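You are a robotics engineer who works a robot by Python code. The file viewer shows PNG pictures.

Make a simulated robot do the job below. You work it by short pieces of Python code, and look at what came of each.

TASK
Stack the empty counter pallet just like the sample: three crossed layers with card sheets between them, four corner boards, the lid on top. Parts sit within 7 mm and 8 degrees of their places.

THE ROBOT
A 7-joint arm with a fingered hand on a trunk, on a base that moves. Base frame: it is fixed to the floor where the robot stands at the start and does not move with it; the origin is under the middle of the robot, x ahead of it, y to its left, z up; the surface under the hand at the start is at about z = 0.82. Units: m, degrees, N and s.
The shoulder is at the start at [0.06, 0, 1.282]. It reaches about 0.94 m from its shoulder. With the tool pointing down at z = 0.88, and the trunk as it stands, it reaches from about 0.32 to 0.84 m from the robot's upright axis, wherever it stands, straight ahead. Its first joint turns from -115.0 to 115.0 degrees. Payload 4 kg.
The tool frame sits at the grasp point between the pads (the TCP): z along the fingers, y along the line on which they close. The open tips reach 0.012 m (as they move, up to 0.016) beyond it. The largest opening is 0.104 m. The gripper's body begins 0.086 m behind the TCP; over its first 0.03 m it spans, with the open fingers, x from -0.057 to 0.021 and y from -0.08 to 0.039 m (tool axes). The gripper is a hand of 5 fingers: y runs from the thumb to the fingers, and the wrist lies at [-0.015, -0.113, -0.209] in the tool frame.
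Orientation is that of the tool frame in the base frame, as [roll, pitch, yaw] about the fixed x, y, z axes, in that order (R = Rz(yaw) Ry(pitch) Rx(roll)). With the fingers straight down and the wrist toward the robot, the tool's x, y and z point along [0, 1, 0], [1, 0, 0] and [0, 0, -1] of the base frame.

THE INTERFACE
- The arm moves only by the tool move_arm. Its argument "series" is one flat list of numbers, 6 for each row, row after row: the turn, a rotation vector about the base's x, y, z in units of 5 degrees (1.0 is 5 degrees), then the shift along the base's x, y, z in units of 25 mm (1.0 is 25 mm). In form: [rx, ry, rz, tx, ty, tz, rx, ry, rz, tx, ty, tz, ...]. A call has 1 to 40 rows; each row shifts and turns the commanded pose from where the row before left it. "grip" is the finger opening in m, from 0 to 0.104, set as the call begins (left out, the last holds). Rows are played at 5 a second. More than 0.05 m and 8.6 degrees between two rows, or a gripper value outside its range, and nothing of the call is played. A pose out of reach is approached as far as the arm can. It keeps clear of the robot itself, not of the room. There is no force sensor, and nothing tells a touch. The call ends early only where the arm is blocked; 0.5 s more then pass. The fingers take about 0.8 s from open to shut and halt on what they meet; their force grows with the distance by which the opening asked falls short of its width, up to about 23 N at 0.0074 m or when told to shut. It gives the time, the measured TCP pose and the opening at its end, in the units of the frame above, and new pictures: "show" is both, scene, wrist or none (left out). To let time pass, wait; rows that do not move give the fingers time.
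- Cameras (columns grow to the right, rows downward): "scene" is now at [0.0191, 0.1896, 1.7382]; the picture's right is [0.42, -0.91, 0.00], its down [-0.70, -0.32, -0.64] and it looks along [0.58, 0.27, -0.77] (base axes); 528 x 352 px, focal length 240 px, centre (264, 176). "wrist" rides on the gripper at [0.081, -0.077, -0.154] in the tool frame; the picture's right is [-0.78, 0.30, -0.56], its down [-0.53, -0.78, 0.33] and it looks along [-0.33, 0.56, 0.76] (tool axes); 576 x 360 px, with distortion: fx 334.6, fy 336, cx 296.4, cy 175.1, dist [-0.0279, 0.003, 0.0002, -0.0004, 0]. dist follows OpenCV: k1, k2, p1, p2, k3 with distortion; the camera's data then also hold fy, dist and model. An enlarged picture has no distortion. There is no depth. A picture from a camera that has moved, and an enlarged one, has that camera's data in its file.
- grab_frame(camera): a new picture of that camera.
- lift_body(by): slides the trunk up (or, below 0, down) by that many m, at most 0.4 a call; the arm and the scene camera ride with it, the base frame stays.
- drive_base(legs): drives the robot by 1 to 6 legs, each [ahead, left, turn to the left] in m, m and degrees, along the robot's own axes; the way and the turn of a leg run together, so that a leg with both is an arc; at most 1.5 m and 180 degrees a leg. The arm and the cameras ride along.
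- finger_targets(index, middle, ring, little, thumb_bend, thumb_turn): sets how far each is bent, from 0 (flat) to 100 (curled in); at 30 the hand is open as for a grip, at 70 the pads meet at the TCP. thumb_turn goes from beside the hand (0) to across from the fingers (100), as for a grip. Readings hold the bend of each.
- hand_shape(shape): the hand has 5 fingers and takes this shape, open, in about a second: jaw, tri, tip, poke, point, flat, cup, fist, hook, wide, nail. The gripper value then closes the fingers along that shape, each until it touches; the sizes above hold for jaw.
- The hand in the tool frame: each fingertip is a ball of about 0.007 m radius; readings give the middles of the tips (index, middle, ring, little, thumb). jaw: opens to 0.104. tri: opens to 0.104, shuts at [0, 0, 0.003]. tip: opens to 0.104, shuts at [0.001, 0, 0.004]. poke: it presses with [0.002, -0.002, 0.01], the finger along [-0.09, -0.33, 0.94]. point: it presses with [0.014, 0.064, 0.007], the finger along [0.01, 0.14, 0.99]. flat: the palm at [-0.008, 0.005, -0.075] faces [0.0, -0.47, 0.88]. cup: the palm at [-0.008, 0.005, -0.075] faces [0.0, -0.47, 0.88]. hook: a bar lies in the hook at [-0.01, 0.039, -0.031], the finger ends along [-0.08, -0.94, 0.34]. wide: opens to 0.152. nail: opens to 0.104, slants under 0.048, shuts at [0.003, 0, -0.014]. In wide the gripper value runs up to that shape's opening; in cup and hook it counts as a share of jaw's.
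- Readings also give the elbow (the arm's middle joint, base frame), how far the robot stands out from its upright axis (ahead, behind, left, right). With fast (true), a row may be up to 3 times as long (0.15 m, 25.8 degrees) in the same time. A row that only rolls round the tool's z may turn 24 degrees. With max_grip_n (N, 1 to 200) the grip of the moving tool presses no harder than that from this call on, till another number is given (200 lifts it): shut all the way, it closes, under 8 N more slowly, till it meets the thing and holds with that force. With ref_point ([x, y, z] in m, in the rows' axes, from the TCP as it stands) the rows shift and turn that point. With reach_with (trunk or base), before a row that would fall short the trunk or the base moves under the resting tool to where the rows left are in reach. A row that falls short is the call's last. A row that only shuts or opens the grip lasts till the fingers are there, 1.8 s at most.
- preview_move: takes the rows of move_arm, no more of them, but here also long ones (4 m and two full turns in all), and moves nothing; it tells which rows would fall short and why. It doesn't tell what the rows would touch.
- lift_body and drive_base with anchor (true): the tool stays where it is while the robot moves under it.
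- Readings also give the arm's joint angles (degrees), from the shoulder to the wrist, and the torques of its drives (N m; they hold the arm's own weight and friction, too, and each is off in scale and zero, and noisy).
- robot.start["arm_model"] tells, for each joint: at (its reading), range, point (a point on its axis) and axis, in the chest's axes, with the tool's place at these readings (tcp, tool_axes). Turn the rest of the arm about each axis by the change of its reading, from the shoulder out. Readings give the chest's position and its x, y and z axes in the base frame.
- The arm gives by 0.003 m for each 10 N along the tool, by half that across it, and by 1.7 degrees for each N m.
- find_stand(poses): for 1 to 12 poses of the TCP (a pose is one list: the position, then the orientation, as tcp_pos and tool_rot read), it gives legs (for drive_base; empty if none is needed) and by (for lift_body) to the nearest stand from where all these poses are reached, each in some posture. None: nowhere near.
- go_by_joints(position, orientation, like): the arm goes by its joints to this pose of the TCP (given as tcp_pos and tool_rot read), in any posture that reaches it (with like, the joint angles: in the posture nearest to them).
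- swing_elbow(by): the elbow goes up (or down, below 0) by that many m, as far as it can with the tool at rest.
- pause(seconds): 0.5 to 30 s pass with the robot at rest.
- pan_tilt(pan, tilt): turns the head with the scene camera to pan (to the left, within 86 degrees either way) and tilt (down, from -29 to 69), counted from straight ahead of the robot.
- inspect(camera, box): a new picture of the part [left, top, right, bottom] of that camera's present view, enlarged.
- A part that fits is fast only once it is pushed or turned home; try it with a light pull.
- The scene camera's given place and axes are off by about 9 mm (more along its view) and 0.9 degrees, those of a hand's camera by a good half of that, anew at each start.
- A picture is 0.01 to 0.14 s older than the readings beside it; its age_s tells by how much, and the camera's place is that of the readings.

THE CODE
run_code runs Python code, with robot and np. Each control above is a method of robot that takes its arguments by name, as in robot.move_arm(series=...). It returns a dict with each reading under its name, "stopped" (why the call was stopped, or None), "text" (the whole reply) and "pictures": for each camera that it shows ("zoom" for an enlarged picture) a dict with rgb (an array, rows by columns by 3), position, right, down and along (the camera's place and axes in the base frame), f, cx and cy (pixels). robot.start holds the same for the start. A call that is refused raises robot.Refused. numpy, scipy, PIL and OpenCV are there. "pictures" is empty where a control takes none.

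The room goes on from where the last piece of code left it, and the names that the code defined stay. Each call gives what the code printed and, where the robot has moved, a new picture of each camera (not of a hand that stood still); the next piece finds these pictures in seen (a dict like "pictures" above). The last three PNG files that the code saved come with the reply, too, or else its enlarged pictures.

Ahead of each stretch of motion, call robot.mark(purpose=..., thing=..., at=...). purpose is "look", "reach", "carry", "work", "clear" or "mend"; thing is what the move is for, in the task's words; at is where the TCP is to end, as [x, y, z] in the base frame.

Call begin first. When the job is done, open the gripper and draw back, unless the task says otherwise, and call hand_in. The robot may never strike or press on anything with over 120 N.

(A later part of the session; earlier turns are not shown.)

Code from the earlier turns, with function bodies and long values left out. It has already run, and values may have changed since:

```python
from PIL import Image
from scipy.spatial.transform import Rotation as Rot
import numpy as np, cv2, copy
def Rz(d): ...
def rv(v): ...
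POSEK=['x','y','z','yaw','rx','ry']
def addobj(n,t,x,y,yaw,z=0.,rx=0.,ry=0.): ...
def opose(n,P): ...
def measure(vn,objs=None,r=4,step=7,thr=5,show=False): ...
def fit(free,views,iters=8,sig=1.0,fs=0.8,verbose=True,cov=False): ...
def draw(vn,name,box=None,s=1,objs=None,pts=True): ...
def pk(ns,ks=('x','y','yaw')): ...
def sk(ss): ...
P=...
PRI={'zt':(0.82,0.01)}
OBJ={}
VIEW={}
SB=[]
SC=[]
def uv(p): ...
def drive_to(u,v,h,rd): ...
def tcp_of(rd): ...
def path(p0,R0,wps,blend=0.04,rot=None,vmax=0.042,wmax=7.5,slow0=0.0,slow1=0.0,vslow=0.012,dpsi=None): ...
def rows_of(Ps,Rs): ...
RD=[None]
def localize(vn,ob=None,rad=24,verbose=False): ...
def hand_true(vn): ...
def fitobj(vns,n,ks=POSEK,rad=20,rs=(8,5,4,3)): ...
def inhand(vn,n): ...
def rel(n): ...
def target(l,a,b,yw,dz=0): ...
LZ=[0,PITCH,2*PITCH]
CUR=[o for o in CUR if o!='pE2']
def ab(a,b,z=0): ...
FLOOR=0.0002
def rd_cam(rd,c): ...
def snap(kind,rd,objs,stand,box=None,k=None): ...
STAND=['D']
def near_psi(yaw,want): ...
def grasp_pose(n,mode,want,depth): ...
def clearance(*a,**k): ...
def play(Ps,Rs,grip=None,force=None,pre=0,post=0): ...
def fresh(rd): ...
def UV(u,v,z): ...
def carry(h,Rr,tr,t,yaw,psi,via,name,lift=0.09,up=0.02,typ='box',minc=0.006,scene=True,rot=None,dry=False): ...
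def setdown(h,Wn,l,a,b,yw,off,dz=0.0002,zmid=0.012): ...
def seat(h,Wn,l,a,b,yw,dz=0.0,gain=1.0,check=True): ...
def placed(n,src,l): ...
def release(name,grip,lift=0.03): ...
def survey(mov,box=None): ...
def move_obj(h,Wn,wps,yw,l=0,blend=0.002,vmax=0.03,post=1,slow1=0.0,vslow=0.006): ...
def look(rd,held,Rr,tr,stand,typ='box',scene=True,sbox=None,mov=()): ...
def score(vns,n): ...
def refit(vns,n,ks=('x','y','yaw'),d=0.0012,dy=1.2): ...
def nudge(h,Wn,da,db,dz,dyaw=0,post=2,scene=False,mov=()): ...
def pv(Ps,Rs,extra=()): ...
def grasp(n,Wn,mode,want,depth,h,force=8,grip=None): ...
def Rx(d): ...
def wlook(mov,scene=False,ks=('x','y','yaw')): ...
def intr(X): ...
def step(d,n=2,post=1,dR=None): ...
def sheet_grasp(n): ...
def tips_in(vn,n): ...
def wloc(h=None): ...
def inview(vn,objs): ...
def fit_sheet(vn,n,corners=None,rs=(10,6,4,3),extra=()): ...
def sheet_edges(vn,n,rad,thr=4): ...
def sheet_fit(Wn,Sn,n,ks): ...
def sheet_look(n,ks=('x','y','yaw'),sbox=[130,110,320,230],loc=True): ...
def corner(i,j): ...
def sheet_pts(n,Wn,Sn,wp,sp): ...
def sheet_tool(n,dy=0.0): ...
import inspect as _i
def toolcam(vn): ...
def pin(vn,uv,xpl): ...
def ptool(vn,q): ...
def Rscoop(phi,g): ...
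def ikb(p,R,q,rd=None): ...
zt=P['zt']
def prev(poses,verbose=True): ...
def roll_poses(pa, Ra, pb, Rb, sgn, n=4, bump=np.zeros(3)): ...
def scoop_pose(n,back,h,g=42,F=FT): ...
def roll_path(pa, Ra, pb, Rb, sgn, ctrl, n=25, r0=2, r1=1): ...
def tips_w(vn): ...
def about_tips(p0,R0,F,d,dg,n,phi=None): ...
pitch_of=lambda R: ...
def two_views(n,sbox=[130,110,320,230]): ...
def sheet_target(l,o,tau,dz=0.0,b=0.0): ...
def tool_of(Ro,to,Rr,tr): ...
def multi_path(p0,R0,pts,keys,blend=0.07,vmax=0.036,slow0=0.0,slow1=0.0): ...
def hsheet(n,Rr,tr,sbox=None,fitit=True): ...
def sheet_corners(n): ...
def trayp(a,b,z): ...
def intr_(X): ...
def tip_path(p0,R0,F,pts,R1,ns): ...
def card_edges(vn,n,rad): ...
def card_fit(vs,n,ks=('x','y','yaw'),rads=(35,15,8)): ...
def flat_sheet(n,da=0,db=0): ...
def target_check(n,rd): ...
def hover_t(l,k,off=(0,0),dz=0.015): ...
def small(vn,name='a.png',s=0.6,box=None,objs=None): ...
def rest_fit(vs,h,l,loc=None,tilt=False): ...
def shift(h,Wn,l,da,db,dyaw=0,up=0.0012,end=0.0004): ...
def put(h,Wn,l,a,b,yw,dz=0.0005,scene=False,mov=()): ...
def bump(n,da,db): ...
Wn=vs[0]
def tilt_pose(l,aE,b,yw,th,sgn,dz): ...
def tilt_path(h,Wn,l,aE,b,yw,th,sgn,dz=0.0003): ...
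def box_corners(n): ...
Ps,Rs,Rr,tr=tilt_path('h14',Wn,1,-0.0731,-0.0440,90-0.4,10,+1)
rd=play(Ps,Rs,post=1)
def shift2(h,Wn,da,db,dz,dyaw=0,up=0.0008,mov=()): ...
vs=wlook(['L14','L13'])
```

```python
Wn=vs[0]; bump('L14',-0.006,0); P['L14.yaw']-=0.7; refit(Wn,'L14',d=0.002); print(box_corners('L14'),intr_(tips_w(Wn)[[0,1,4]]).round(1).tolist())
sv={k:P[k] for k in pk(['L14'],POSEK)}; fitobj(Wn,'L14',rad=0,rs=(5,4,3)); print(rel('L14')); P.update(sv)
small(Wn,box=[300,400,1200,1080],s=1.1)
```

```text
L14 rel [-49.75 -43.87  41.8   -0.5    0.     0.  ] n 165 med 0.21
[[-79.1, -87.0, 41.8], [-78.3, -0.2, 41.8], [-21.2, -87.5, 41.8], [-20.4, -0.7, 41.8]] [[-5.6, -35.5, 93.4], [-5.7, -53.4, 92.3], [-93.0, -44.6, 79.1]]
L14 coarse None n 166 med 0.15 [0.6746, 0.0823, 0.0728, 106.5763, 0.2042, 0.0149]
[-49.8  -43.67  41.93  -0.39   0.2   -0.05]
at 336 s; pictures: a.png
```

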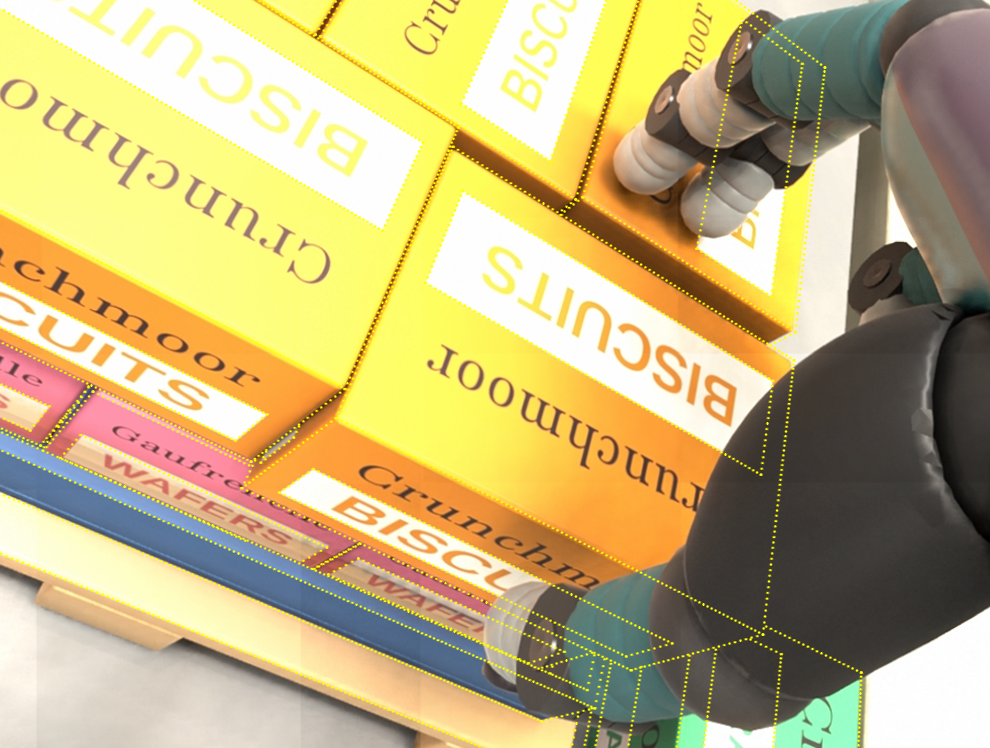

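```python
p0,R0=hand_true(Wn); Ft=np.array(RD[0]['fingertips'][4]); R1=rv(ab(0,-4.5,0))@R0
X=[p0+R0@Ft,trayp(-0.089,-0.0445,0.0725),trayp(-0.085,-0.0445,0.0725),trayp(-0.0825,-0.0445,0.0725),trayp(-0.0806,-0.0445,0.0725)]; Rs=[R0]+[R1]*4
Ps=np.array([x-R@Ft for x,R in zip(X,Rs)]); print(clearance(Ps,Rs,RD[0],skip=['L14']))
robot.mark(purpose='work',thing='orange biscuit box',at=[float(x) for x in Ps[-1]])
rd=play(Ps,Rs,post=1); bump('L14',0.005,0)
vs=wlook(['L14','L13','L11','L12']); print(box_corners('L14'),intr_(tips_w(vs[0])[[0,1,4]]).round(1).tolist()); small(vs[0],box=[0,150,1200,1080],s=0.8)
```

```text
[('L12', (0.002, 0)), ('L11', (0.006, 4)), ('s2b', (0.024, 4)), ('L02', (0.025, 4))]
t 337.0 rows 5 err mm [ 0.7 -2.  -2.4] deg [-0.03 -0.24  0.03] open 0.0748 q [33.8, 61.1, -22.6, 76.0, -80.5, -47.9, 64.1]
W119 coarse (array([ 4, -1]), np.float64(0.9)) corr [-0.88  0.08  0.09 -0.02 -0.01  0.01]
   L14 rel [-44.73 -43.66  41.8   -0.32   0.     0.  ] n 145 med 0.42
   L13 rel [-44.16  43.41  41.8   -0.66   0.     0.  ] n 284 med 0.46
   L11 rel [28.15  0.64 41.8  -0.86  0.    0.  ] n 148 med 0.20
   L12 rel [ 28.97 -57.74  41.8   -0.14   0.     0.  ] n 55 med 0.30
[[-73.9, -86.9, 41.8], [-73.4, -0.1, 41.8], [-16.0, -87.2, 41.8], [-15.6, -0.4, 41.8]] [[6.3, -36.1, 91.6], [6.3, -54.0, 90.4], [-81.0, -44.9, 68.3]]
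at 337 s; pictures: scene, wrist, a.png
```

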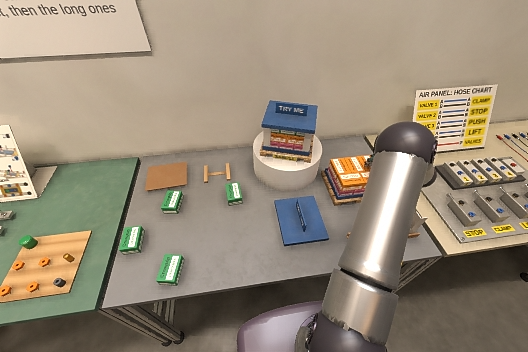

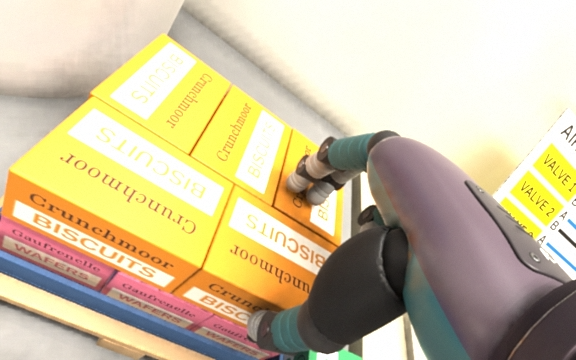

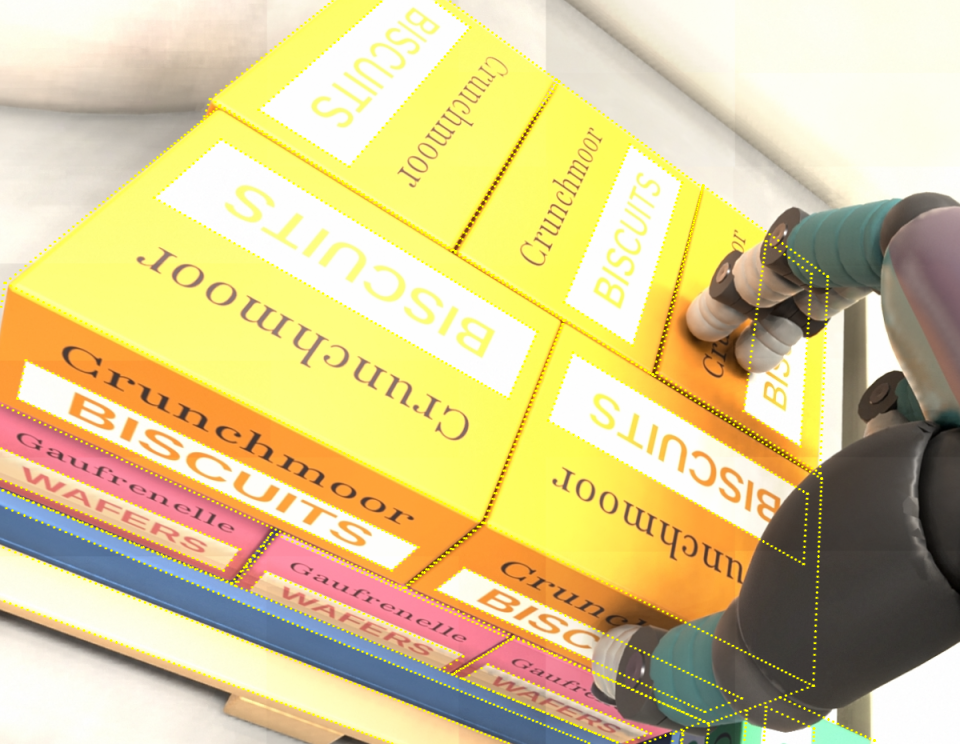

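```python
print([ (k,round(float(P[k]),5),PRI.get(k)) for k in P if not any(k.startswith(o+'.') for o in list(OBJ)+list(VIEW))])
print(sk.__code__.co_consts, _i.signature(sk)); print(RD[0]['robot x, y, heading'], uv(np.array(RD[0]['robot x, y, heading'][:2])), uv(np.array([P['s1.x'],P['s1.y']])),P['s1.yaw'],P['s1.z'])
Image.new('RGB',(8,8)).save('a.png')
```

```text
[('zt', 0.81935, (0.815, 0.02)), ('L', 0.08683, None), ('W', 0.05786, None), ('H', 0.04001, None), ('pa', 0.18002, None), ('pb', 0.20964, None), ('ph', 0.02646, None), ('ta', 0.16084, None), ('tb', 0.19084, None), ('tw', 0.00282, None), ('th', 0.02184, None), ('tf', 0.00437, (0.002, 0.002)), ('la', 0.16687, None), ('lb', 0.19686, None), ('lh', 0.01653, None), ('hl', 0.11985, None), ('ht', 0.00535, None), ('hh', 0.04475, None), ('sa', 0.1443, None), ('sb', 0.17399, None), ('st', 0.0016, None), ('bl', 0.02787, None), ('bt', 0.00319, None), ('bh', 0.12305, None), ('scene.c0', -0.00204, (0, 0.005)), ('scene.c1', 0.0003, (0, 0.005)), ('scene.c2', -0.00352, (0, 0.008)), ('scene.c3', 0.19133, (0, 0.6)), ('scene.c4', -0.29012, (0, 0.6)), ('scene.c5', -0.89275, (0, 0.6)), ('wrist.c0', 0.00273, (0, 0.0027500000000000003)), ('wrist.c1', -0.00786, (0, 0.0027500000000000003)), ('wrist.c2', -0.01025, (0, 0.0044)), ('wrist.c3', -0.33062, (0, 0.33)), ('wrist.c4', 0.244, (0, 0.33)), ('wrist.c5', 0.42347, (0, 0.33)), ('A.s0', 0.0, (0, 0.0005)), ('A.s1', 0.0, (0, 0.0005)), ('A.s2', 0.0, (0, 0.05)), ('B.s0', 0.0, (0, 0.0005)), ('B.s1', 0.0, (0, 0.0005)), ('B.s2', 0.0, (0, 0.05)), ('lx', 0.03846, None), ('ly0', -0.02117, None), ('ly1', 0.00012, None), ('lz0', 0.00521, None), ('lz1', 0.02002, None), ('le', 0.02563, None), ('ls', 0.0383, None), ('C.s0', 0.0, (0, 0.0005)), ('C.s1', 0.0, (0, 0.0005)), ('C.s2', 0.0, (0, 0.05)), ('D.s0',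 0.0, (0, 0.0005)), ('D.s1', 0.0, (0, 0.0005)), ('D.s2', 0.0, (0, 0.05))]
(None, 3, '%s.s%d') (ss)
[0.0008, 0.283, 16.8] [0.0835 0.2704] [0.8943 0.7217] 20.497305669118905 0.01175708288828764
at 337 s; pictures: a.png
```

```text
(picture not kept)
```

```python
p0,R0=hand_true(vs[0]); pe=UV(0.62,-0.09,1.01)
Ps,Rs=path(p0,R0,[p0+ab(-0.006,0,0.004),p0+ab(-0.012,0,0.05),(pe,R0)],blend=[0.004,0.03]); print(len(Ps),clearance(Ps[2:],Rs[2:],RD[0]))
print('drive',clearance([pe+UV(0,d,0) for d in np.linspace(0,0.22,8)],[R0]*8,RD[0]))
robot.mark(purpose='clear',thing='orange biscuit box',at=[float(x) for x in pe])
rd=play(Ps,Rs)
robot.mark(purpose='reach',thing='card sheet',at=[float(x) for x in scoop_pose('s1',0.003,0.007)[0]])
rd=drive_to(0.0835,0.49,16.8,rd); RD[0]=rd; print(rd['stopped'],rd['robot x, y, heading'],uv(np.array(rd['robot x, y, heading'][:2])),uv(np.array(rd['tcp_pos'][:2])),rd['joint angles'])
```

```text
8 [('L14', (0.007, 0)), ('L12', (0.014, 0)), ('L11', (0.017, 0)), ('s2b', (0.035, 0))]
drive [('L13', (0.077, 3)), ('L14', (0.077, 0)), ('L10', (0.086, 2)), ('L11', (0.086, 1))]
t 338.9 rows 7 err mm [ 1.  -0.   1.8] deg [-0.02  0.02 -0.  ] open 0.0744 q [32.1, 45.5, -26.2, 92.1, -84.5, -51.0, 62.8]
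None [-0.0634, 0.4888, 17.1] [0.0823 0.486 ] [0.6179 0.1274] [32.0, 45.4, -26.2, 92.2, -84.5, -51.0, 62.9]
at 341 s; pictures: scene, wrist
```

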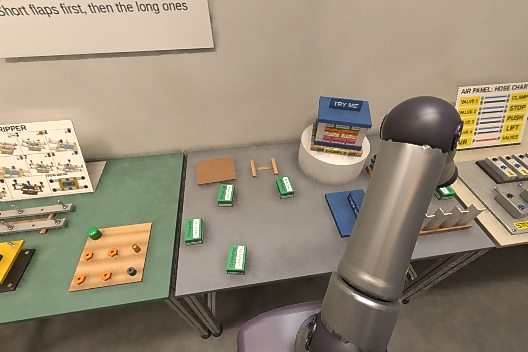

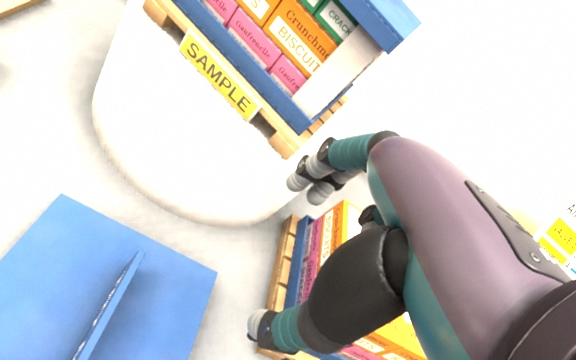

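```python
Wn=wloc(); rd=RD[0]
Sn=snap('scene',rd,CUR,STAND[0],[170,140,320,250]); VIEW[Sn]['objs']=inview(Sn,CUR); localize(Sn,[o for o in inview(Sn,CUR) if o not in SB+SC+['s1']])
print([round(float(P['s1.'+k]),4) for k in POSEK]); P['s1.z']=0.012; card_fit(Sn,'s1',rads=(15,10)); print([round(float(P['s1.'+k]),4) for k in POSEK]); small(Sn,s=0.9)
p0,R0=hand_true(Wn); pb,Rb=scoop_pose('s1',0.016,0.055)
Ps,Rs=roll_path(p0,R0,pb,Rb,-1,[UV(0.58,0.40,1.02),UV(0.70,0.70,1.03),pb+UV(-0.005,0,0.07)],n=27,r0=0,r1=2)
rdo=dict(RD[0]); rdo['fingertips']=VIEW['W47']['rd']['fingertips']
print(np.linalg.norm(np.array(rows_of(Ps,Rs))[:,:3],axis=1).max()*5,np.linalg.norm(np.array(rows_of(Ps,Rs))[:,3:],axis=1).max()*25,clearance(Ps,Rs,rdo)); pv(Ps,Rs)
seq=[(p,R) for p,R in list(zip(Ps,Rs))[3::3]]+[scoop_pose('s1',0.003,0.007),(UV(0.868,0.722,zt+0.06),Rscoop(20.5,26)),(UV(0.85,0.72,zt+0.10),Rscoop(20,17)),(UV(0.62,0.66,1.03),Rscoop(17,8))]
prev(seq);
```

```text
W120 coarse (array([0, 1]), np.float64(0.74)) corr [-0.64 -0.82 -0.99 -0.06  0.08  0.01]
S121 coarse (array([0, 0]), np.float64(0.87)) corr [-0.1   0.01 -0.25 -0.01  0.01  0.01]
[0.6442, 0.9516, 0.0118, 20.4973, 0.0, 0.0]
   S121 [(0, 70, 1.28), (1, 70, 0.04), (2, 70, 1.16), (3, 19, 4.62)]
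[175.87 796.74 -18.83   3.52   0.     0.  ] [[98.5, 879.1, -18.8], [109.2, 705.5, -18.8], [242.5, 888.0, -18.8], [253.2, 714.3, -18.8]]
[0.6452, 0.952, 0.012, 20.4793, 0.0, 0.0]
7.51342311950522 40.82297749656272 [('gA', (0.021, 27)), ('s1', (0.035, 27)), ('ped', (0.086, 1)), ('Stray', (0.09, 0))]
every row is in reach

every row is in reach
at 341 s; pictures: scene, wrist, a.png
```

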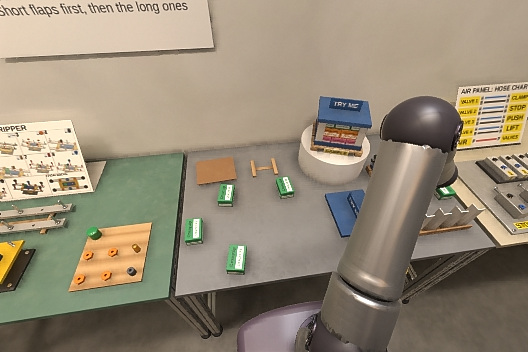

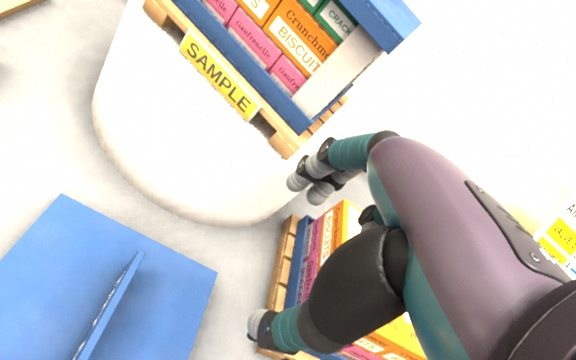

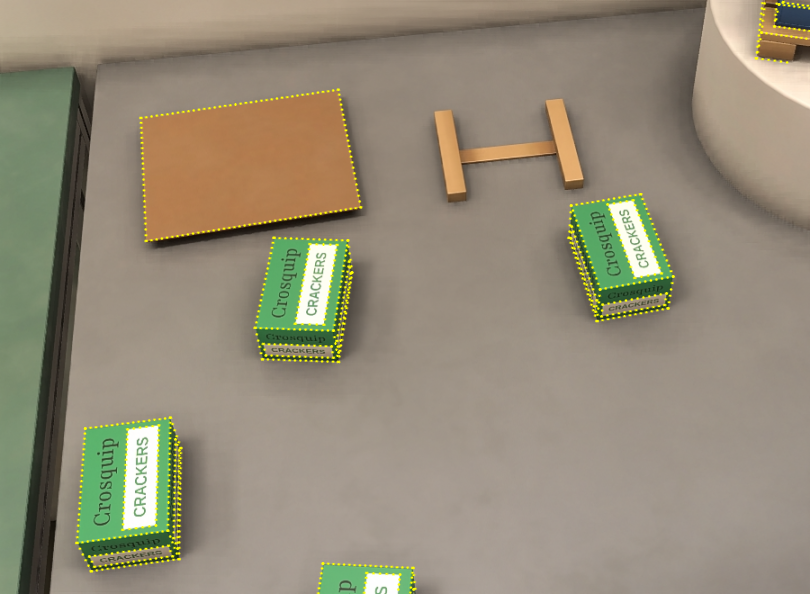

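```python
rd=play(Ps,Rs,grip=0.104,force=6); print(rd['elbow'],rd['fingertips'])
Wn=wloc(); card_fit(Wn,'s1',rads=(25,12,8)); print(tips_in(Wn,'s1')[[0,1,4]],((tips_w(Wn)[:,2]-zt)*1000).round(1)); small(Wn)
```

```text
t 346.9 rows 27 err mm [-1.  -0.7  0.3] deg [-0.13  0.06 -0.18] open 0.1018 q [-32.8, 77.7, -39.7, 37.0, -140.7, -62.6, 6.4]
[0.2151, 0.7683, 1.246] [[0.0088, 0.058, 0.0035], [-0.009, 0.0593, 0.0039], [-0.0245, -0.0066, -0.0553], [-0.0358, -0.0083, -0.0623], [0.0003, -0.0602, 0.0029]]
W122 coarse (array([-3,  2]), np.float64(0.84)) corr [ 0.74 -1.12 -0.59 -0.13  0.03 -0.08]
   W122 [(0, 70, -0.21), (1, 66, 2.63), (2, 31, -0.25), (3, 69, 0.28)]
[175.06 796.39 -18.83   3.5    0.     0.  ] [[97.7, 878.8, -18.8], [108.4, 705.1, -18.8], [241.8, 887.6, -18.8], [252.4, 714.0, -18.8]]
[[-87.3  -8.9  44.7]
 [-87.9   8.9  43.5]
 [ -8.7  -0.6 133. ]] [ 56.7  55.5 144.  150.  145. ]
at 347 s; pictures: scene, wrist, a.png
```

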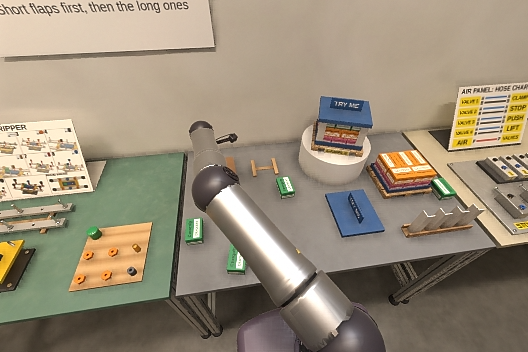

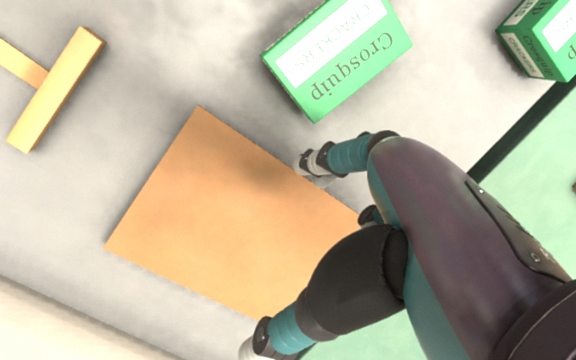

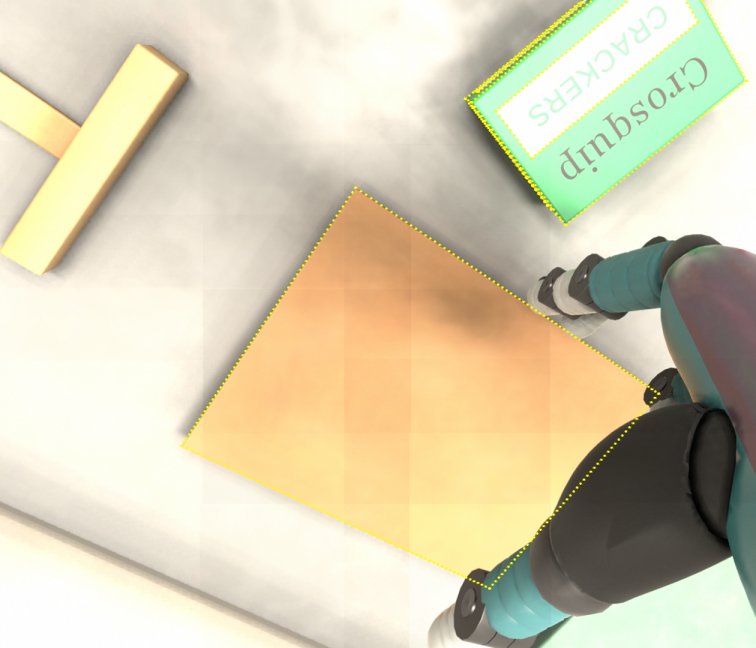

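```python
p0,R0=hand_true(Wn); Fm=np.array([0,0.0593,0.0039])
pa,Ra=scoop_pose('s1',0.011,0.012,F=Fm); pb,Rb=scoop_pose('s1',0.003,0.0074,F=Fm)
Ps,Rs=path(p0,R0,[pa,(pb,Rb)],blend=0.004,rot=(0,1),slow1=0.02,vslow=0.007)
print(len(Ps),clearance(Ps,Rs,RD[0],skip=['s1']))
rd=play(Ps,Rs,post=1)
Wn=wloc(); card_fit(Wn,'s1',rads=(25,12,8)); print(tips_in(Wn,'s1')[[0,1,4]],((tips_w(Wn)[:,2]-zt)*1000).round(1)); small(Wn,box=[500,150,1200,750],s=1)
```

```text
8 [('gA', (-0.003, 5)), ('gC', (0.127, 5)), ('wall', (0.138, 7)), ('gB', (0.214, 7))]
t 349.1 rows 8 err mm [-0.1  2.2 -1. ] deg [-0.2   0.25 -0.07] open 0.1003 q [-29.5, 85.7, -40.1, 27.0, -139.8, -63.0, 9.3]
W123 coarse (array([5, 6]), np.float64(0.78)) corr [-0.61 -1.12 -0.44  0.   -0.13  0.11]
   W123 [(0, 70, 0.18), (1, 50, 0.28), (3, 55, 0.21)]
[178.2  796.44 -18.83   3.34   0.     0.  ] [[101.1, 879.1, -18.8], [111.2, 705.4, -18.8], [245.2, 887.5, -18.8], [255.3, 713.8, -18.8]]
[[-78.2  -7.7  -3.7]
 [-77.6   9.7  -4.3]
 [  1.    1.   84. ]] [  8.3   7.7  95.6 101.5  96. ]
at 349 s; pictures: scene, wrist, a.png
```

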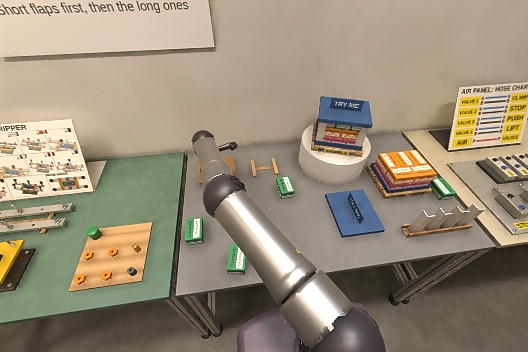

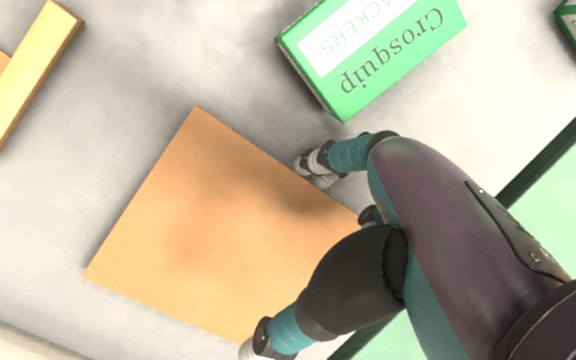

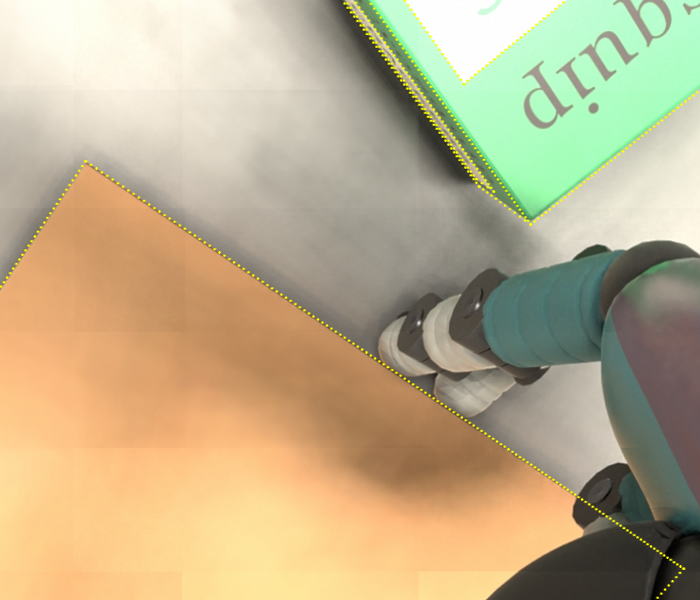

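```python
p0,R0=hand_true(Wn); Ps,Rs=about_tips(p0,R0,Fm,(0.022,0,0.006),5,5); print(clearance(Ps,Rs,RD[0],skip=['s1']))
rd=play(Ps,Rs,grip=0.04,post=1); print(rd['fingertips'])
Wn=wloc(); yw=P['s1.yaw']; d=Rz(yw)@np.array([0.022,0,0]); w=Rz(yw)@np.array([0,20.,0]); addobj('s1','sheet',P['s1.x']+d[0],P['s1.y']+d[1],yw,0.0245,w[0],w[1])
card_fit(Wn,'s1',POSEK,rads=(45,25,12,8)); print(tips_in(Wn,'s1')[[0,1,4]],np.array(sheet_corners('s1'))[:,2]+30.83,pitch_of(hand_true(Wn)[1])); small(Wn)
```

```text
[('gA', (-0.001, 0)), ('wall', (0.124, 5)), ('gC', (0.131, 0)), ('gB', (0.216, 0))]
t 351.6 rows 6 err mm [ 1.1 -1.1 -1.6] deg [-0.05 -0.17 -0.03] open 0.0401 q [-30.2, 85.4, -41.1, 28.6, -139.5, -57.4, 9.0]
[[0.009, 0.0272, 0.0041], [-0.0082, 0.0269, 0.0043], [-0.0254, -0.0074, -0.0555], [-0.0373, -0.0075, -0.0618], [-0.0001, -0.028, 0.003]]
W124 coarse (array([-3,  1]), np.float64(0.71)) corr [ 0.5  -0.38  0.29 -0.04  0.06 -0.05]
   W124 [(0, 69, -0.18), (1, 70, -0.16), (2, 3, -0.03), (3, 2, 0.0)]
[199.22 796.78  -9.89   5.03  -1.34  15.51] [[122.4, 877.3, 9.5], [137.6, 704.0, 9.4], [260.8, 889.5, -29.2], [276.1, 716.2, -29.3]]
[[-59.9  -7.9   0.4]
 [-59.1   9.3   0.7]
 [-40.4   0.4  52.2]] [40.33 40.23  1.63  1.53] 37.10219756854299
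at 352 s; pictures: scene, wrist, a.png
```

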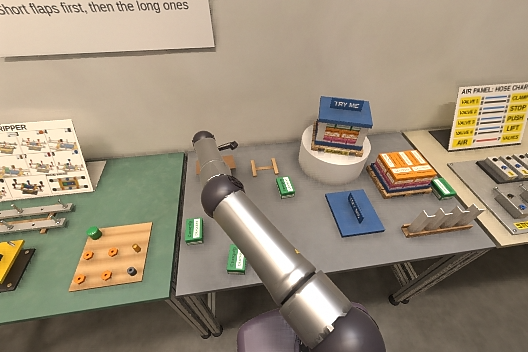

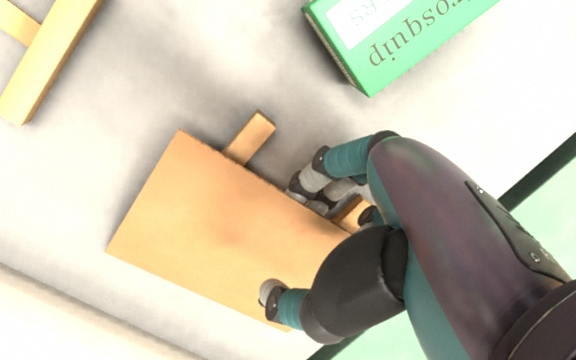

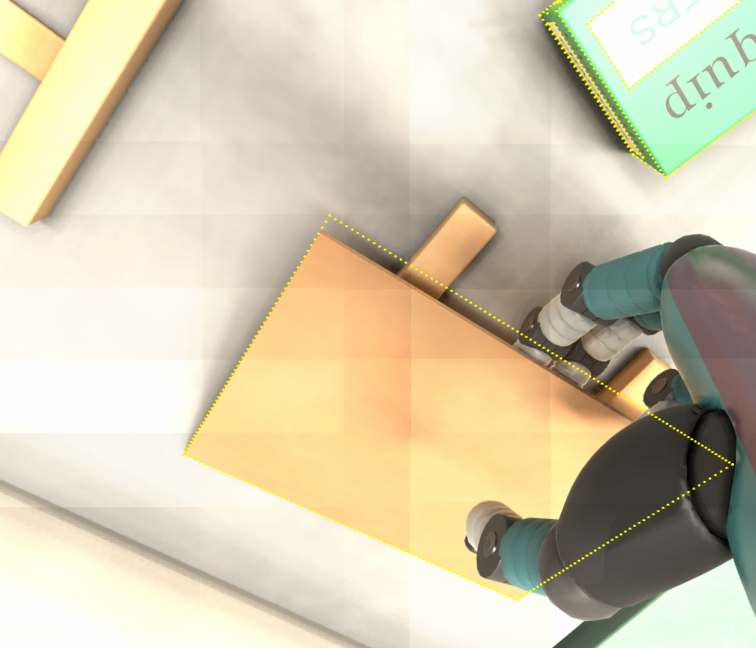

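```python
def sheet_wpts(n,Wn,wp,ks=POSEK):
    VIEW[Wn]['obs'].pop(n,None); VIEW[Wn]['pts']=[(n,corner(*ij),uv_) for ij,uv_ in wp]; fit(pk([n],ks),[Wn],iters=8,fs=20,verbose=False); VIEW[Wn]['pts']=[]
    for r_ in (4,3): measure(Wn,[n],r=r_,thr=4); fit(pk([n],ks),[Wn],iters=3,verbose=False)
    print(tips_in(Wn,n)[[0,1,4]].tolist(),'corner heights',(np.array(sheet_corners(n))[:,2]+30.83).round(1),sorted(set(VIEW[Wn]['obs'][n][0].tolist())))
sheet_wpts('s1',Wn,[((-1,-1),(535,391)),((1,-1),(307,757)),((1,1),(863,1000))])
p0,R0=hand_true(Wn); F=np.array([0,0.027,0.004]); Ps,Rs=about_tips(p0,R0,F,(0.001,0,-0.001),9,2)
cl=clearance(Ps,Rs,RD[0],skip=['s1']); print(cl); assert cl[0][1][0]>0.003
rd=play(Ps,Rs,grip=0.0,force=12,post=4); print(rd['fingertips'])
Wn=wloc(); small(Wn,objs=['gA'])
```

```text
[[-60.4, -8.3, -7.5], [-59.6, 8.9, -7.2], [-44.2, -0.0, 45.4]] corner heights [48.3 48.3  0.8  0.9] [0, 1, 2, 3]
[('gA', (0.01, 2)), ('gC', (0.136, 2)), ('wall', (0.143, 0)), ('gB', (0.205, 2))]
t 353.4 rows 6 err mm [ 0.2  1.  -1.3] deg [-0.16  0.15  0.14] open 0.0002 q [-36.2, 80.9, -40.6, 44.6, -137.3, -40.8, 4.1]
[[0.0084, 0.0039, 0.0046], [-0.0091, 0.0043, 0.005], [-0.0254, -0.0074, -0.0555], [-0.0373, -0.0075, -0.0618], [-0.0004, -0.0111, 0.003]]
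W125 coarse (array([-7,  4]), np.float64(0.77)) corr [ 0.87 -0.52  1.31  0.12  0.08  0.06]
at 353 s; pictures: scene, wrist, a.png
```

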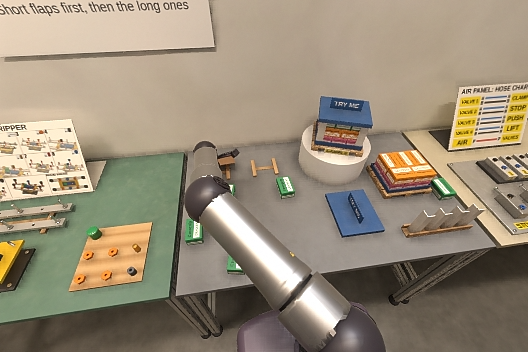

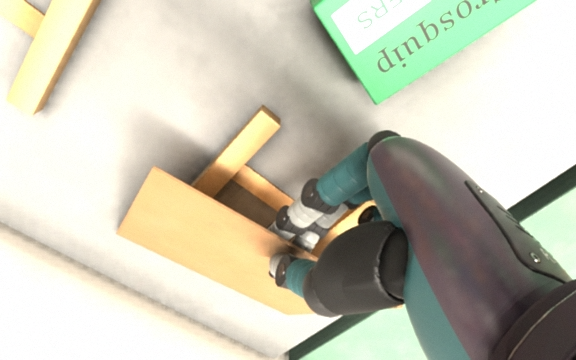

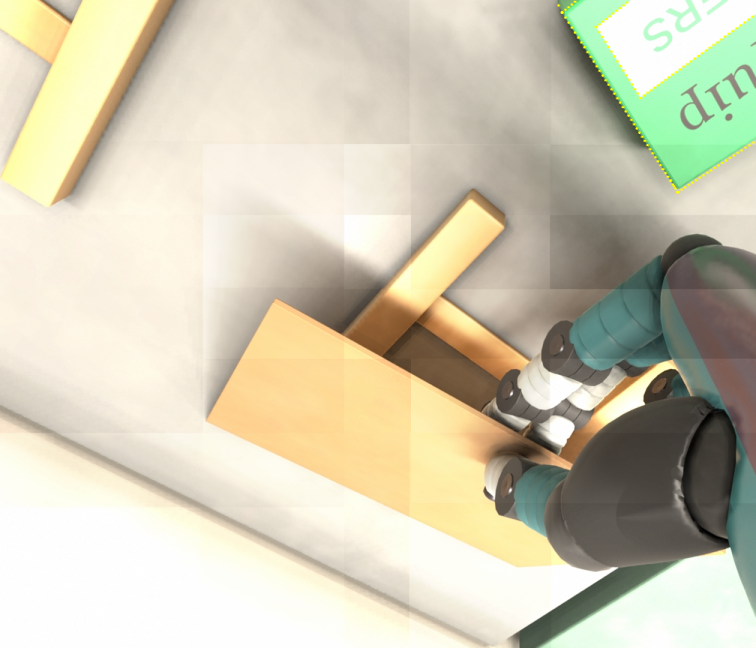

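```python
sheet_wpts('s1',Wn,[((-1,-1),(458,502)),((1,-1),(345,700)),((1,1),(860,945))])
Rr,tr=inhand(Wn,'s1'); print(Rot.from_matrix(np.array([[0,-1,0],[0,0,-1],[1,0,0.]]).T@Rr).as_euler('xyz',degrees=True),tr)
if 's1' in CUR: CUR.remove('s1')
p0,R0=hand_true(Wn); Rmid=Rscoop(17,8); pm=UV(0.585,0.62,1.05)
Ps,Rs=multi_path(p0,R0,[p0+UV(-0.01,0,0.04),UV(0.78,0.715,1.01),pm],[(0.5,Rscoop(19,12)),(1,Rmid)],blend=0.05,slow0=0.015)
print(len(Ps),clearance(Ps[1:],Rs[1:],RD[0],held=('sheet',Rr,tr))); pv(Ps,Rs)
ph,Rh=tool_of(*sheet_target(1,0.017,14,0.03),Rr,tr); sh=UV(0,0.216,0)
prev(list(zip(Ps,Rs))[2::2]+[(pm,Rmid),(UV(0.585,0.2,1.06)+sh,Rmid),(UV(0.585,0.0,1.06)+sh,Rmid),(UV(0.61,-0.075,1.04)+sh,Rscoop(17,12)),(ph+sh,Rh),(ph+sh-[0,0,0.03],Rh),(ph+sh+UV(-0.02,0,-0.06),Rscoop(17,30))]);
```

```text
[[-58.7, -7.8, -6.1], [-57.9, 9.7, -6.4], [-60.0, 0.9, 9.0]] corner heights [66.  66.  -1.7 -1.8] [0, 1, 2, 3]
[-0.4272 -0.5553  1.4886] [-0.001  -0.0027  0.0631]
16 [('gA', (0.016, 0)), ('wall', (0.046, 0)), ('gC', (0.127, 4)), ('gD', (0.148, 11))]
every row is in reach

every row is in reach
at 353 s; pictures: scene, wrist
```

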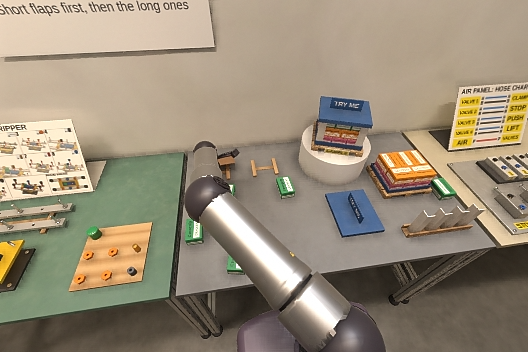

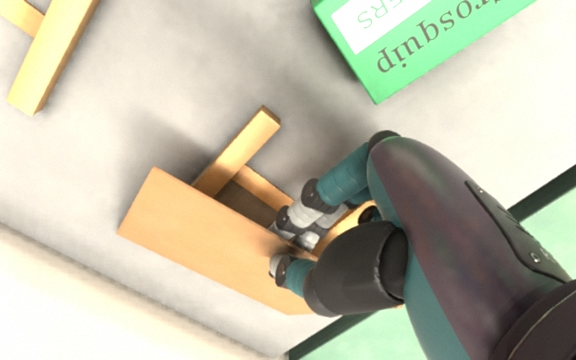

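```python
Sn=survey(['L10','L11','L12','L13','L14']); small(Sn,'b.png',box=[300,80,850,500],s=1.2)
robot.mark(purpose='carry',thing='card sheet',at=[float(x) for x in ph-[0,0,0.03]])
rd=play(Ps,Rs); print(rd['fingertips'],rd['elbow'])
```

```text
S126 coarse (array([0, 0]), np.float64(0.78)) corr [-0.43  0.34  0.32  0.01  0.02 -0.01]
L10 coarse None n 95 med 0.11 [0.7197, 0.2039, 0.0726, -163.8022, 0.0, 0.0]
   L10 rel [28.84 59.46 41.8  -0.76] was [28.81 59.32 41.8  -0.62]
L11 coarse None n 51 med 0.08 [0.7365, 0.1473, 0.0726, 15.9135, 0.0, 0.0]
   L11 rel [28.41  0.5  41.8  -1.05] was [28.15  0.64 41.8  -0.86]
L12 coarse None n 51 med 0.07 [0.7546, 0.0914, 0.0726, 16.5603, 0.0, 0.0]
   L12 rel [ 29.36 -58.32  41.8   -0.4 ] was [ 28.97 -57.74  41.8   -0.14]
L13 coarse None n 142 med 0.17 [0.6546, 0.1671, 0.0726, 106.2188, 0.0, 0.0]
   L13 rel [-44.21  43.26  41.8   -0.74] was [-44.16  43.41  41.8   -0.66]
L14 coarse None n 107 med 0.10 [0.6795, 0.0837, 0.0726, 106.8304, 0.0, 0.0]
   L14 rel [-44.71 -43.77  41.8   -0.13] was [-44.73 -43.66  41.8   -0.32]
t 357.6 rows 15 err mm [-0.4  2.3  2. ] deg [ 0.06 -0.19 -0.  ] open 0.0002 q [-64.2, 24.8, -37.4, 131.0, -137.1, 13.4, -10.4]
[[0.0093, 0.0022, 0.0038], [-0.0098, 0.0031, 0.0024], [-0.0245, -0.0047, -0.0652], [-0.0371, -0.0054, -0.0712], [-0.0009, -0.0092, 0.0024]] [0.0168, 0.651, 1.4913]
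at 358 s; pictures: scene, wrist, b.png
```

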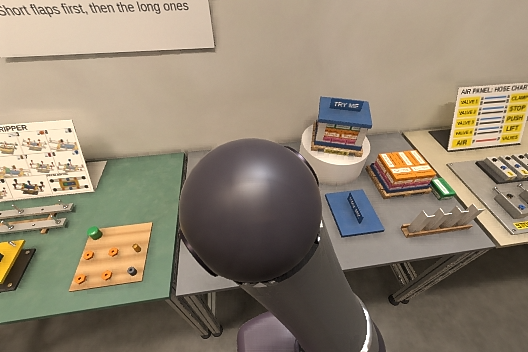

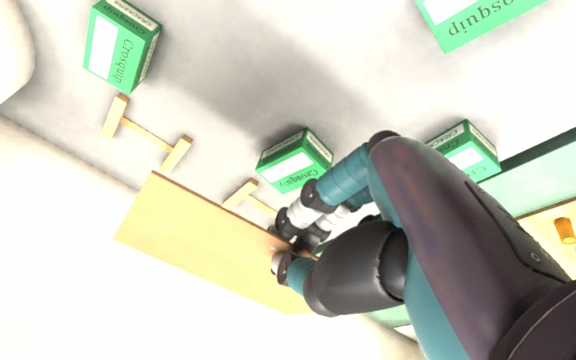

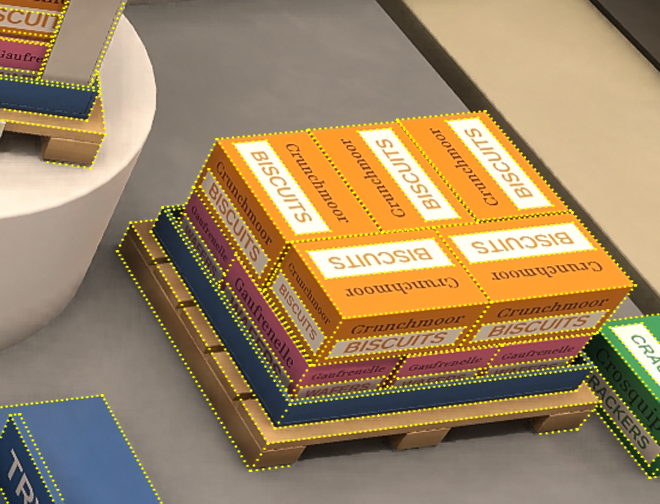

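```python
pc,Rc=tcp_of(RD[0]); print(clearance([pc-UV(0,d,0) for d in np.linspace(0,0.216,8)],[Rc]*8,RD[0],held=('sheet',Rr,tr)))
rd=drive_to(0.0825,0.27,17.0,RD[0]); RD[0]=rd; print(rd['stopped'],rd['robot x, y, heading'],uv(np.array(rd['robot x, y, heading'][:2])),uv(np.array(rd['tcp_pos'][:2])),rd['joint angles'])
p0,R0=tcp_of(rd); ph,Rh=tool_of(*sheet_target(1,0.017,14,0.03),Rr,tr)
Ps,Rs=multi_path(p0,R0,[UV(0.585,0.0,1.06),UV(0.61,-0.075,1.04),ph],[(0.6,Rmid),(1,Rh)],blend=0.06)
print(len(Ps),clearance(Ps,Rs,RD[0],held=('sheet',Rr,tr))); pv(Ps,Rs)
```

```text
[('ped', (0.109, 7)), ('Sb0', (0.123, 7)), ('Stray', (0.127, 7))]
None [0.005, 0.2806, 17.0] [0.0868 0.2669] [0.585  0.4026] [-64.0, 25.0, -36.9, 131.1, -137.2, 14.3, -10.1]
19 [('L10', (0.032, 18)), ('L11', (0.032, 18)), ('L12', (0.032, 18))]
every row is in reach
at 359 s; pictures: scene, wrist
```

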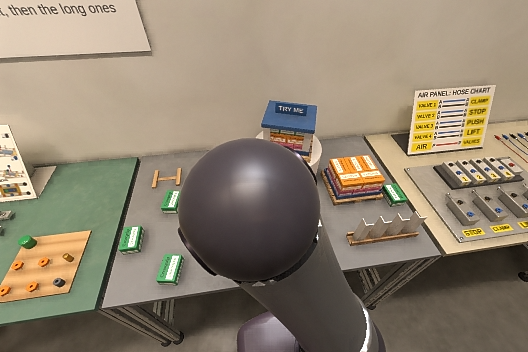

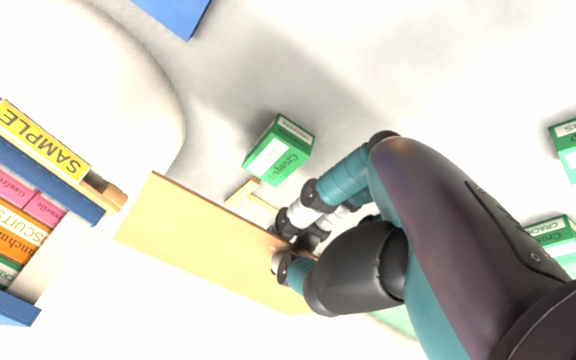

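```python
rd=play(Ps,Rs); print(rd['fingertips'],rd['elbow'])
Wn,Sn=hsheet('s1',Rr,tr); draw(Wn,'a.png',objs=['s1','tray'])
```

```text
t 364.6 rows 18 err mm [-0.5 -2.  -1.7] deg [ 0.07 -0.04 -0.02] open 0.0002 q [64.8, 46.6, 26.7, 98.6, -140.4, -14.2, -85.4]
[[0.0093, 0.0022, 0.0038], [-0.0098, 0.0031, 0.0024], [-0.0245, -0.0047, -0.0652], [-0.0371, -0.0054, -0.0712], [-0.0008, -0.0096, 0.0026]] [0.2326, 0.1089, 1.4148]
W127 coarse (array([-5,  4]), np.float64(0.89)) corr [ 0.7  -1.42  0.73 -0.02  0.1  -0.01]
S128 coarse (array([0, 0]), np.float64(0.76)) corr [-0.16  0.13  0.22 -0.01  0.01 -0.02]
at 365 s; pictures: scene, wrist, a.png
```

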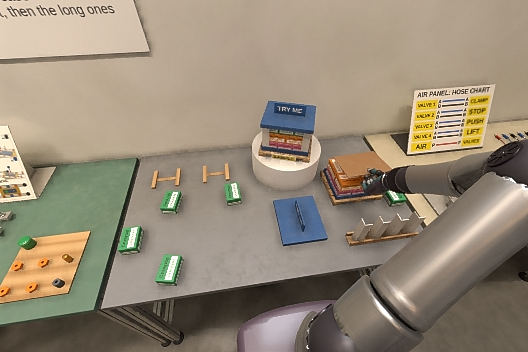

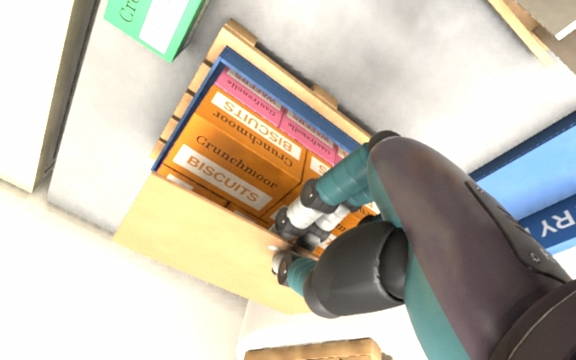

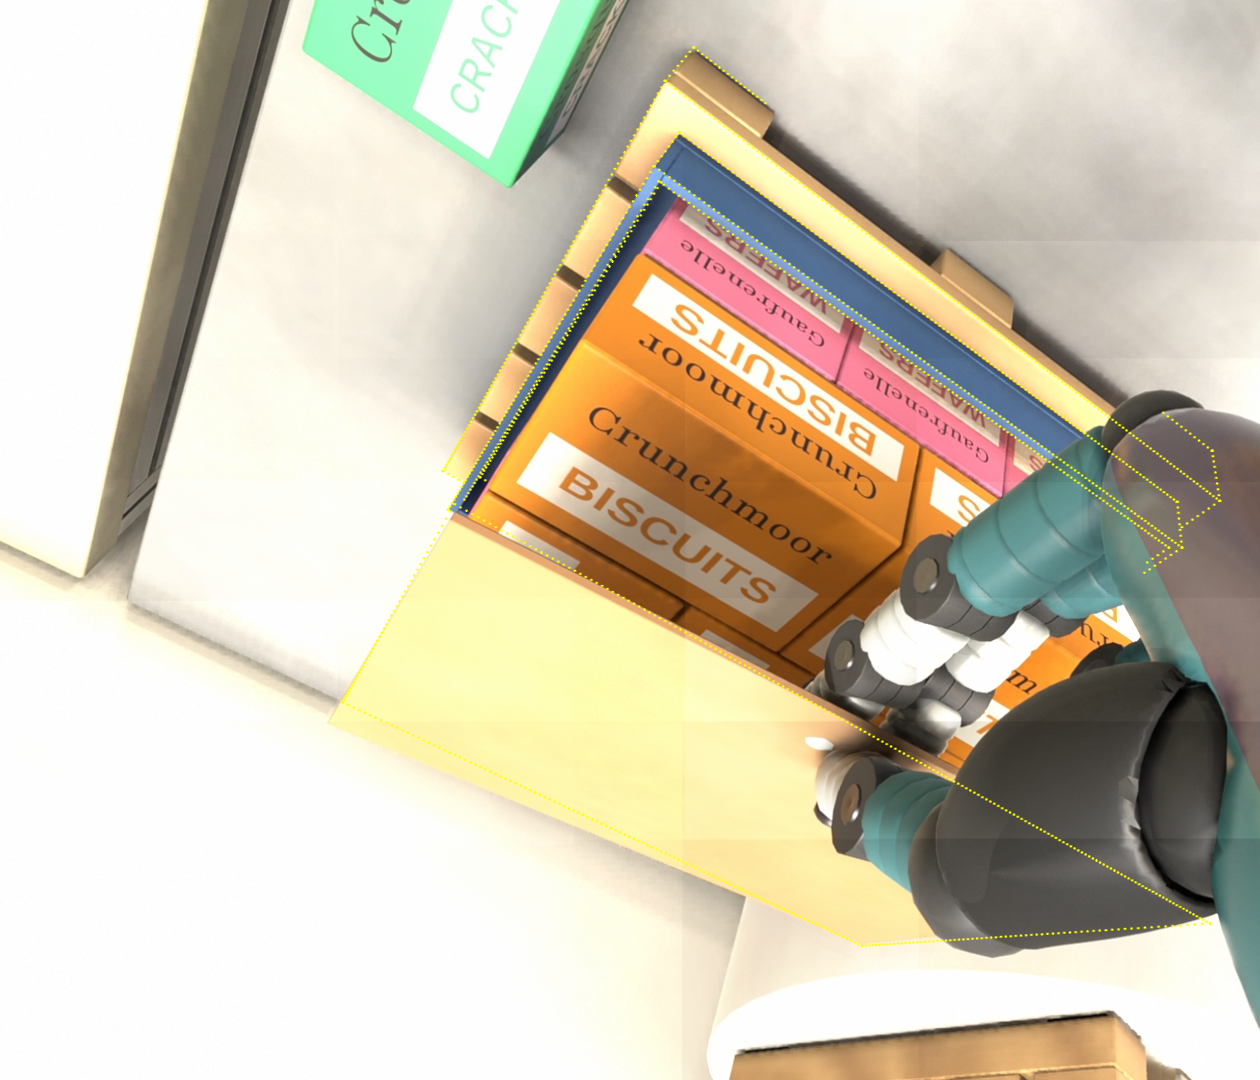

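```python
sheet_wpts('s1',Wn,[((-1,-1),(452,516)),((1,-1),(329,719)),((1,1),(860,947))]); print(rel('s1'))
for r_ in (6,4,3): measure(Wn,['s1'],r=3,thr=4); measure(Sn,['s1'],r=r_,thr=4); fit(pk(['s1'],POSEK),[Wn,Sn],iters=3,fs=1.5,verbose=False)
print(rel('s1'),sheet_corners('s1').tolist(),tips_in(Wn,'s1')[[0,1,4]].tolist()); Rr,tr=inhand(Wn,'s1'); print(Rot.from_matrix(np.array([[0,-1,0],[0,0,-1],[1,0,0.]]).T@Rr).as_euler('xyz',degrees=True),tr)
small(Sn,box=[350,80,950,560],s=1.4)
```

```text
[[-58.7, -8.9, -4.9], [-59.8, 10.2, -4.8], [-59.3, 0.6, 7.4]] corner heights [171.6 179.  140.5 147.9] [0, 1, 2, 3]
[-16.35  -1.82 128.96  -0.12  -2.44  12.44]
[-16.65  -1.81 129.12  -0.12  -2.45  12.46] [[-87.3, 85.6, 140.9], [-86.9, -88.2, 148.4], [53.6, 84.6, 109.8], [54.0, -89.2, 117.3]] [[-58.4, -8.9, -5.0], [-59.5, 10.2, -4.9], [-59.0, 0.6, 7.3]]
[-2.8414 -1.9863  1.0613] [-0.001  -0.0044  0.0618]
at 365 s; pictures: a.png
```

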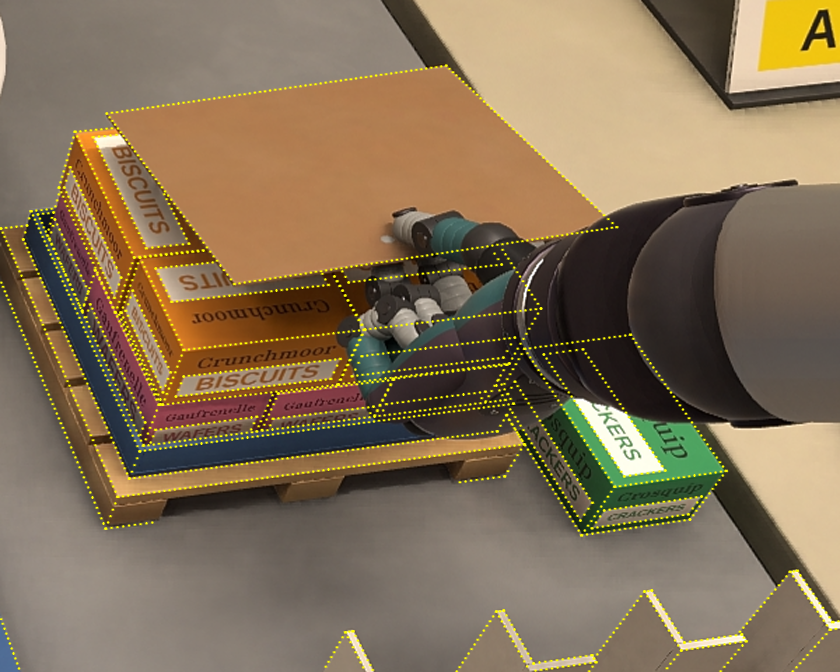

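```python
p0,R0=hand_true(Wn); pt,Rt=tool_of(*sheet_target(1,0.018,11,0.0005),Rr,tr); print(pitch_of(Rt))
Ps,Rs=path(p0,R0,[pt+[0,0,0.012],(pt,Rt)],blend=0.004,rot=(0,1),slow1=0.012,vslow=0.007)
print(len(Ps),clearance(Ps,Rs,RD[0]))
rd=play(Ps,Rs,post=1)
Wn,Sn=hsheet('s1',Rr,tr)
for r_ in (8,5,3): measure(Wn,['s1'],r=r_,thr=4); measure(Sn,['s1'],r=max(2,r_//2),thr=4); fit(pk(['s1'],POSEK),[Wn,Sn],iters=3,fs=r_/3,verbose=False)
print(rel('s1'),sheet_corners('s1').tolist(),intr_(tips_w(Wn)[[0,1,4]]).round(1).tolist()); small(Sn,box=[350,80,950,560],s=1.2)
```

```text
13.034534211136293
6 [('L13', (0.012, 5)), ('L14', (0.012, 5)), ('b1', (0.028, 5)), ('s2b', (0.049, 5))]
t 366.1 rows 6 err mm [ 2.2 -0.2  2.2] deg [ 0.06 -0.03  0.11] open 0.0002 q [68.8, 53.3, 31.1, 97.6, -139.2, -11.8, -90.4]
W129 coarse (array([1, 8]), np.float64(0.91)) corr [ 0.02 -1.83 -0.12  0.05 -0.01 -0.05]
S130 coarse (array([0, 0]), np.float64(0.75)) corr [-0.13  0.21  0.22 -0.    0.01 -0.02]
[-16.45   0.36  97.55   0.12  -0.07  11.03] [[-87.5, 87.2, 111.3], [-87.1, -86.8, 111.4], [54.2, 87.5, 83.7], [54.6, -86.5, 83.8]] [[-74.6, -8.9, 103.8], [-75.6, 10.3, 104.1], [-72.8, 0.7, 116.0]]
at 366 s; pictures: scene, wrist, a.png
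```

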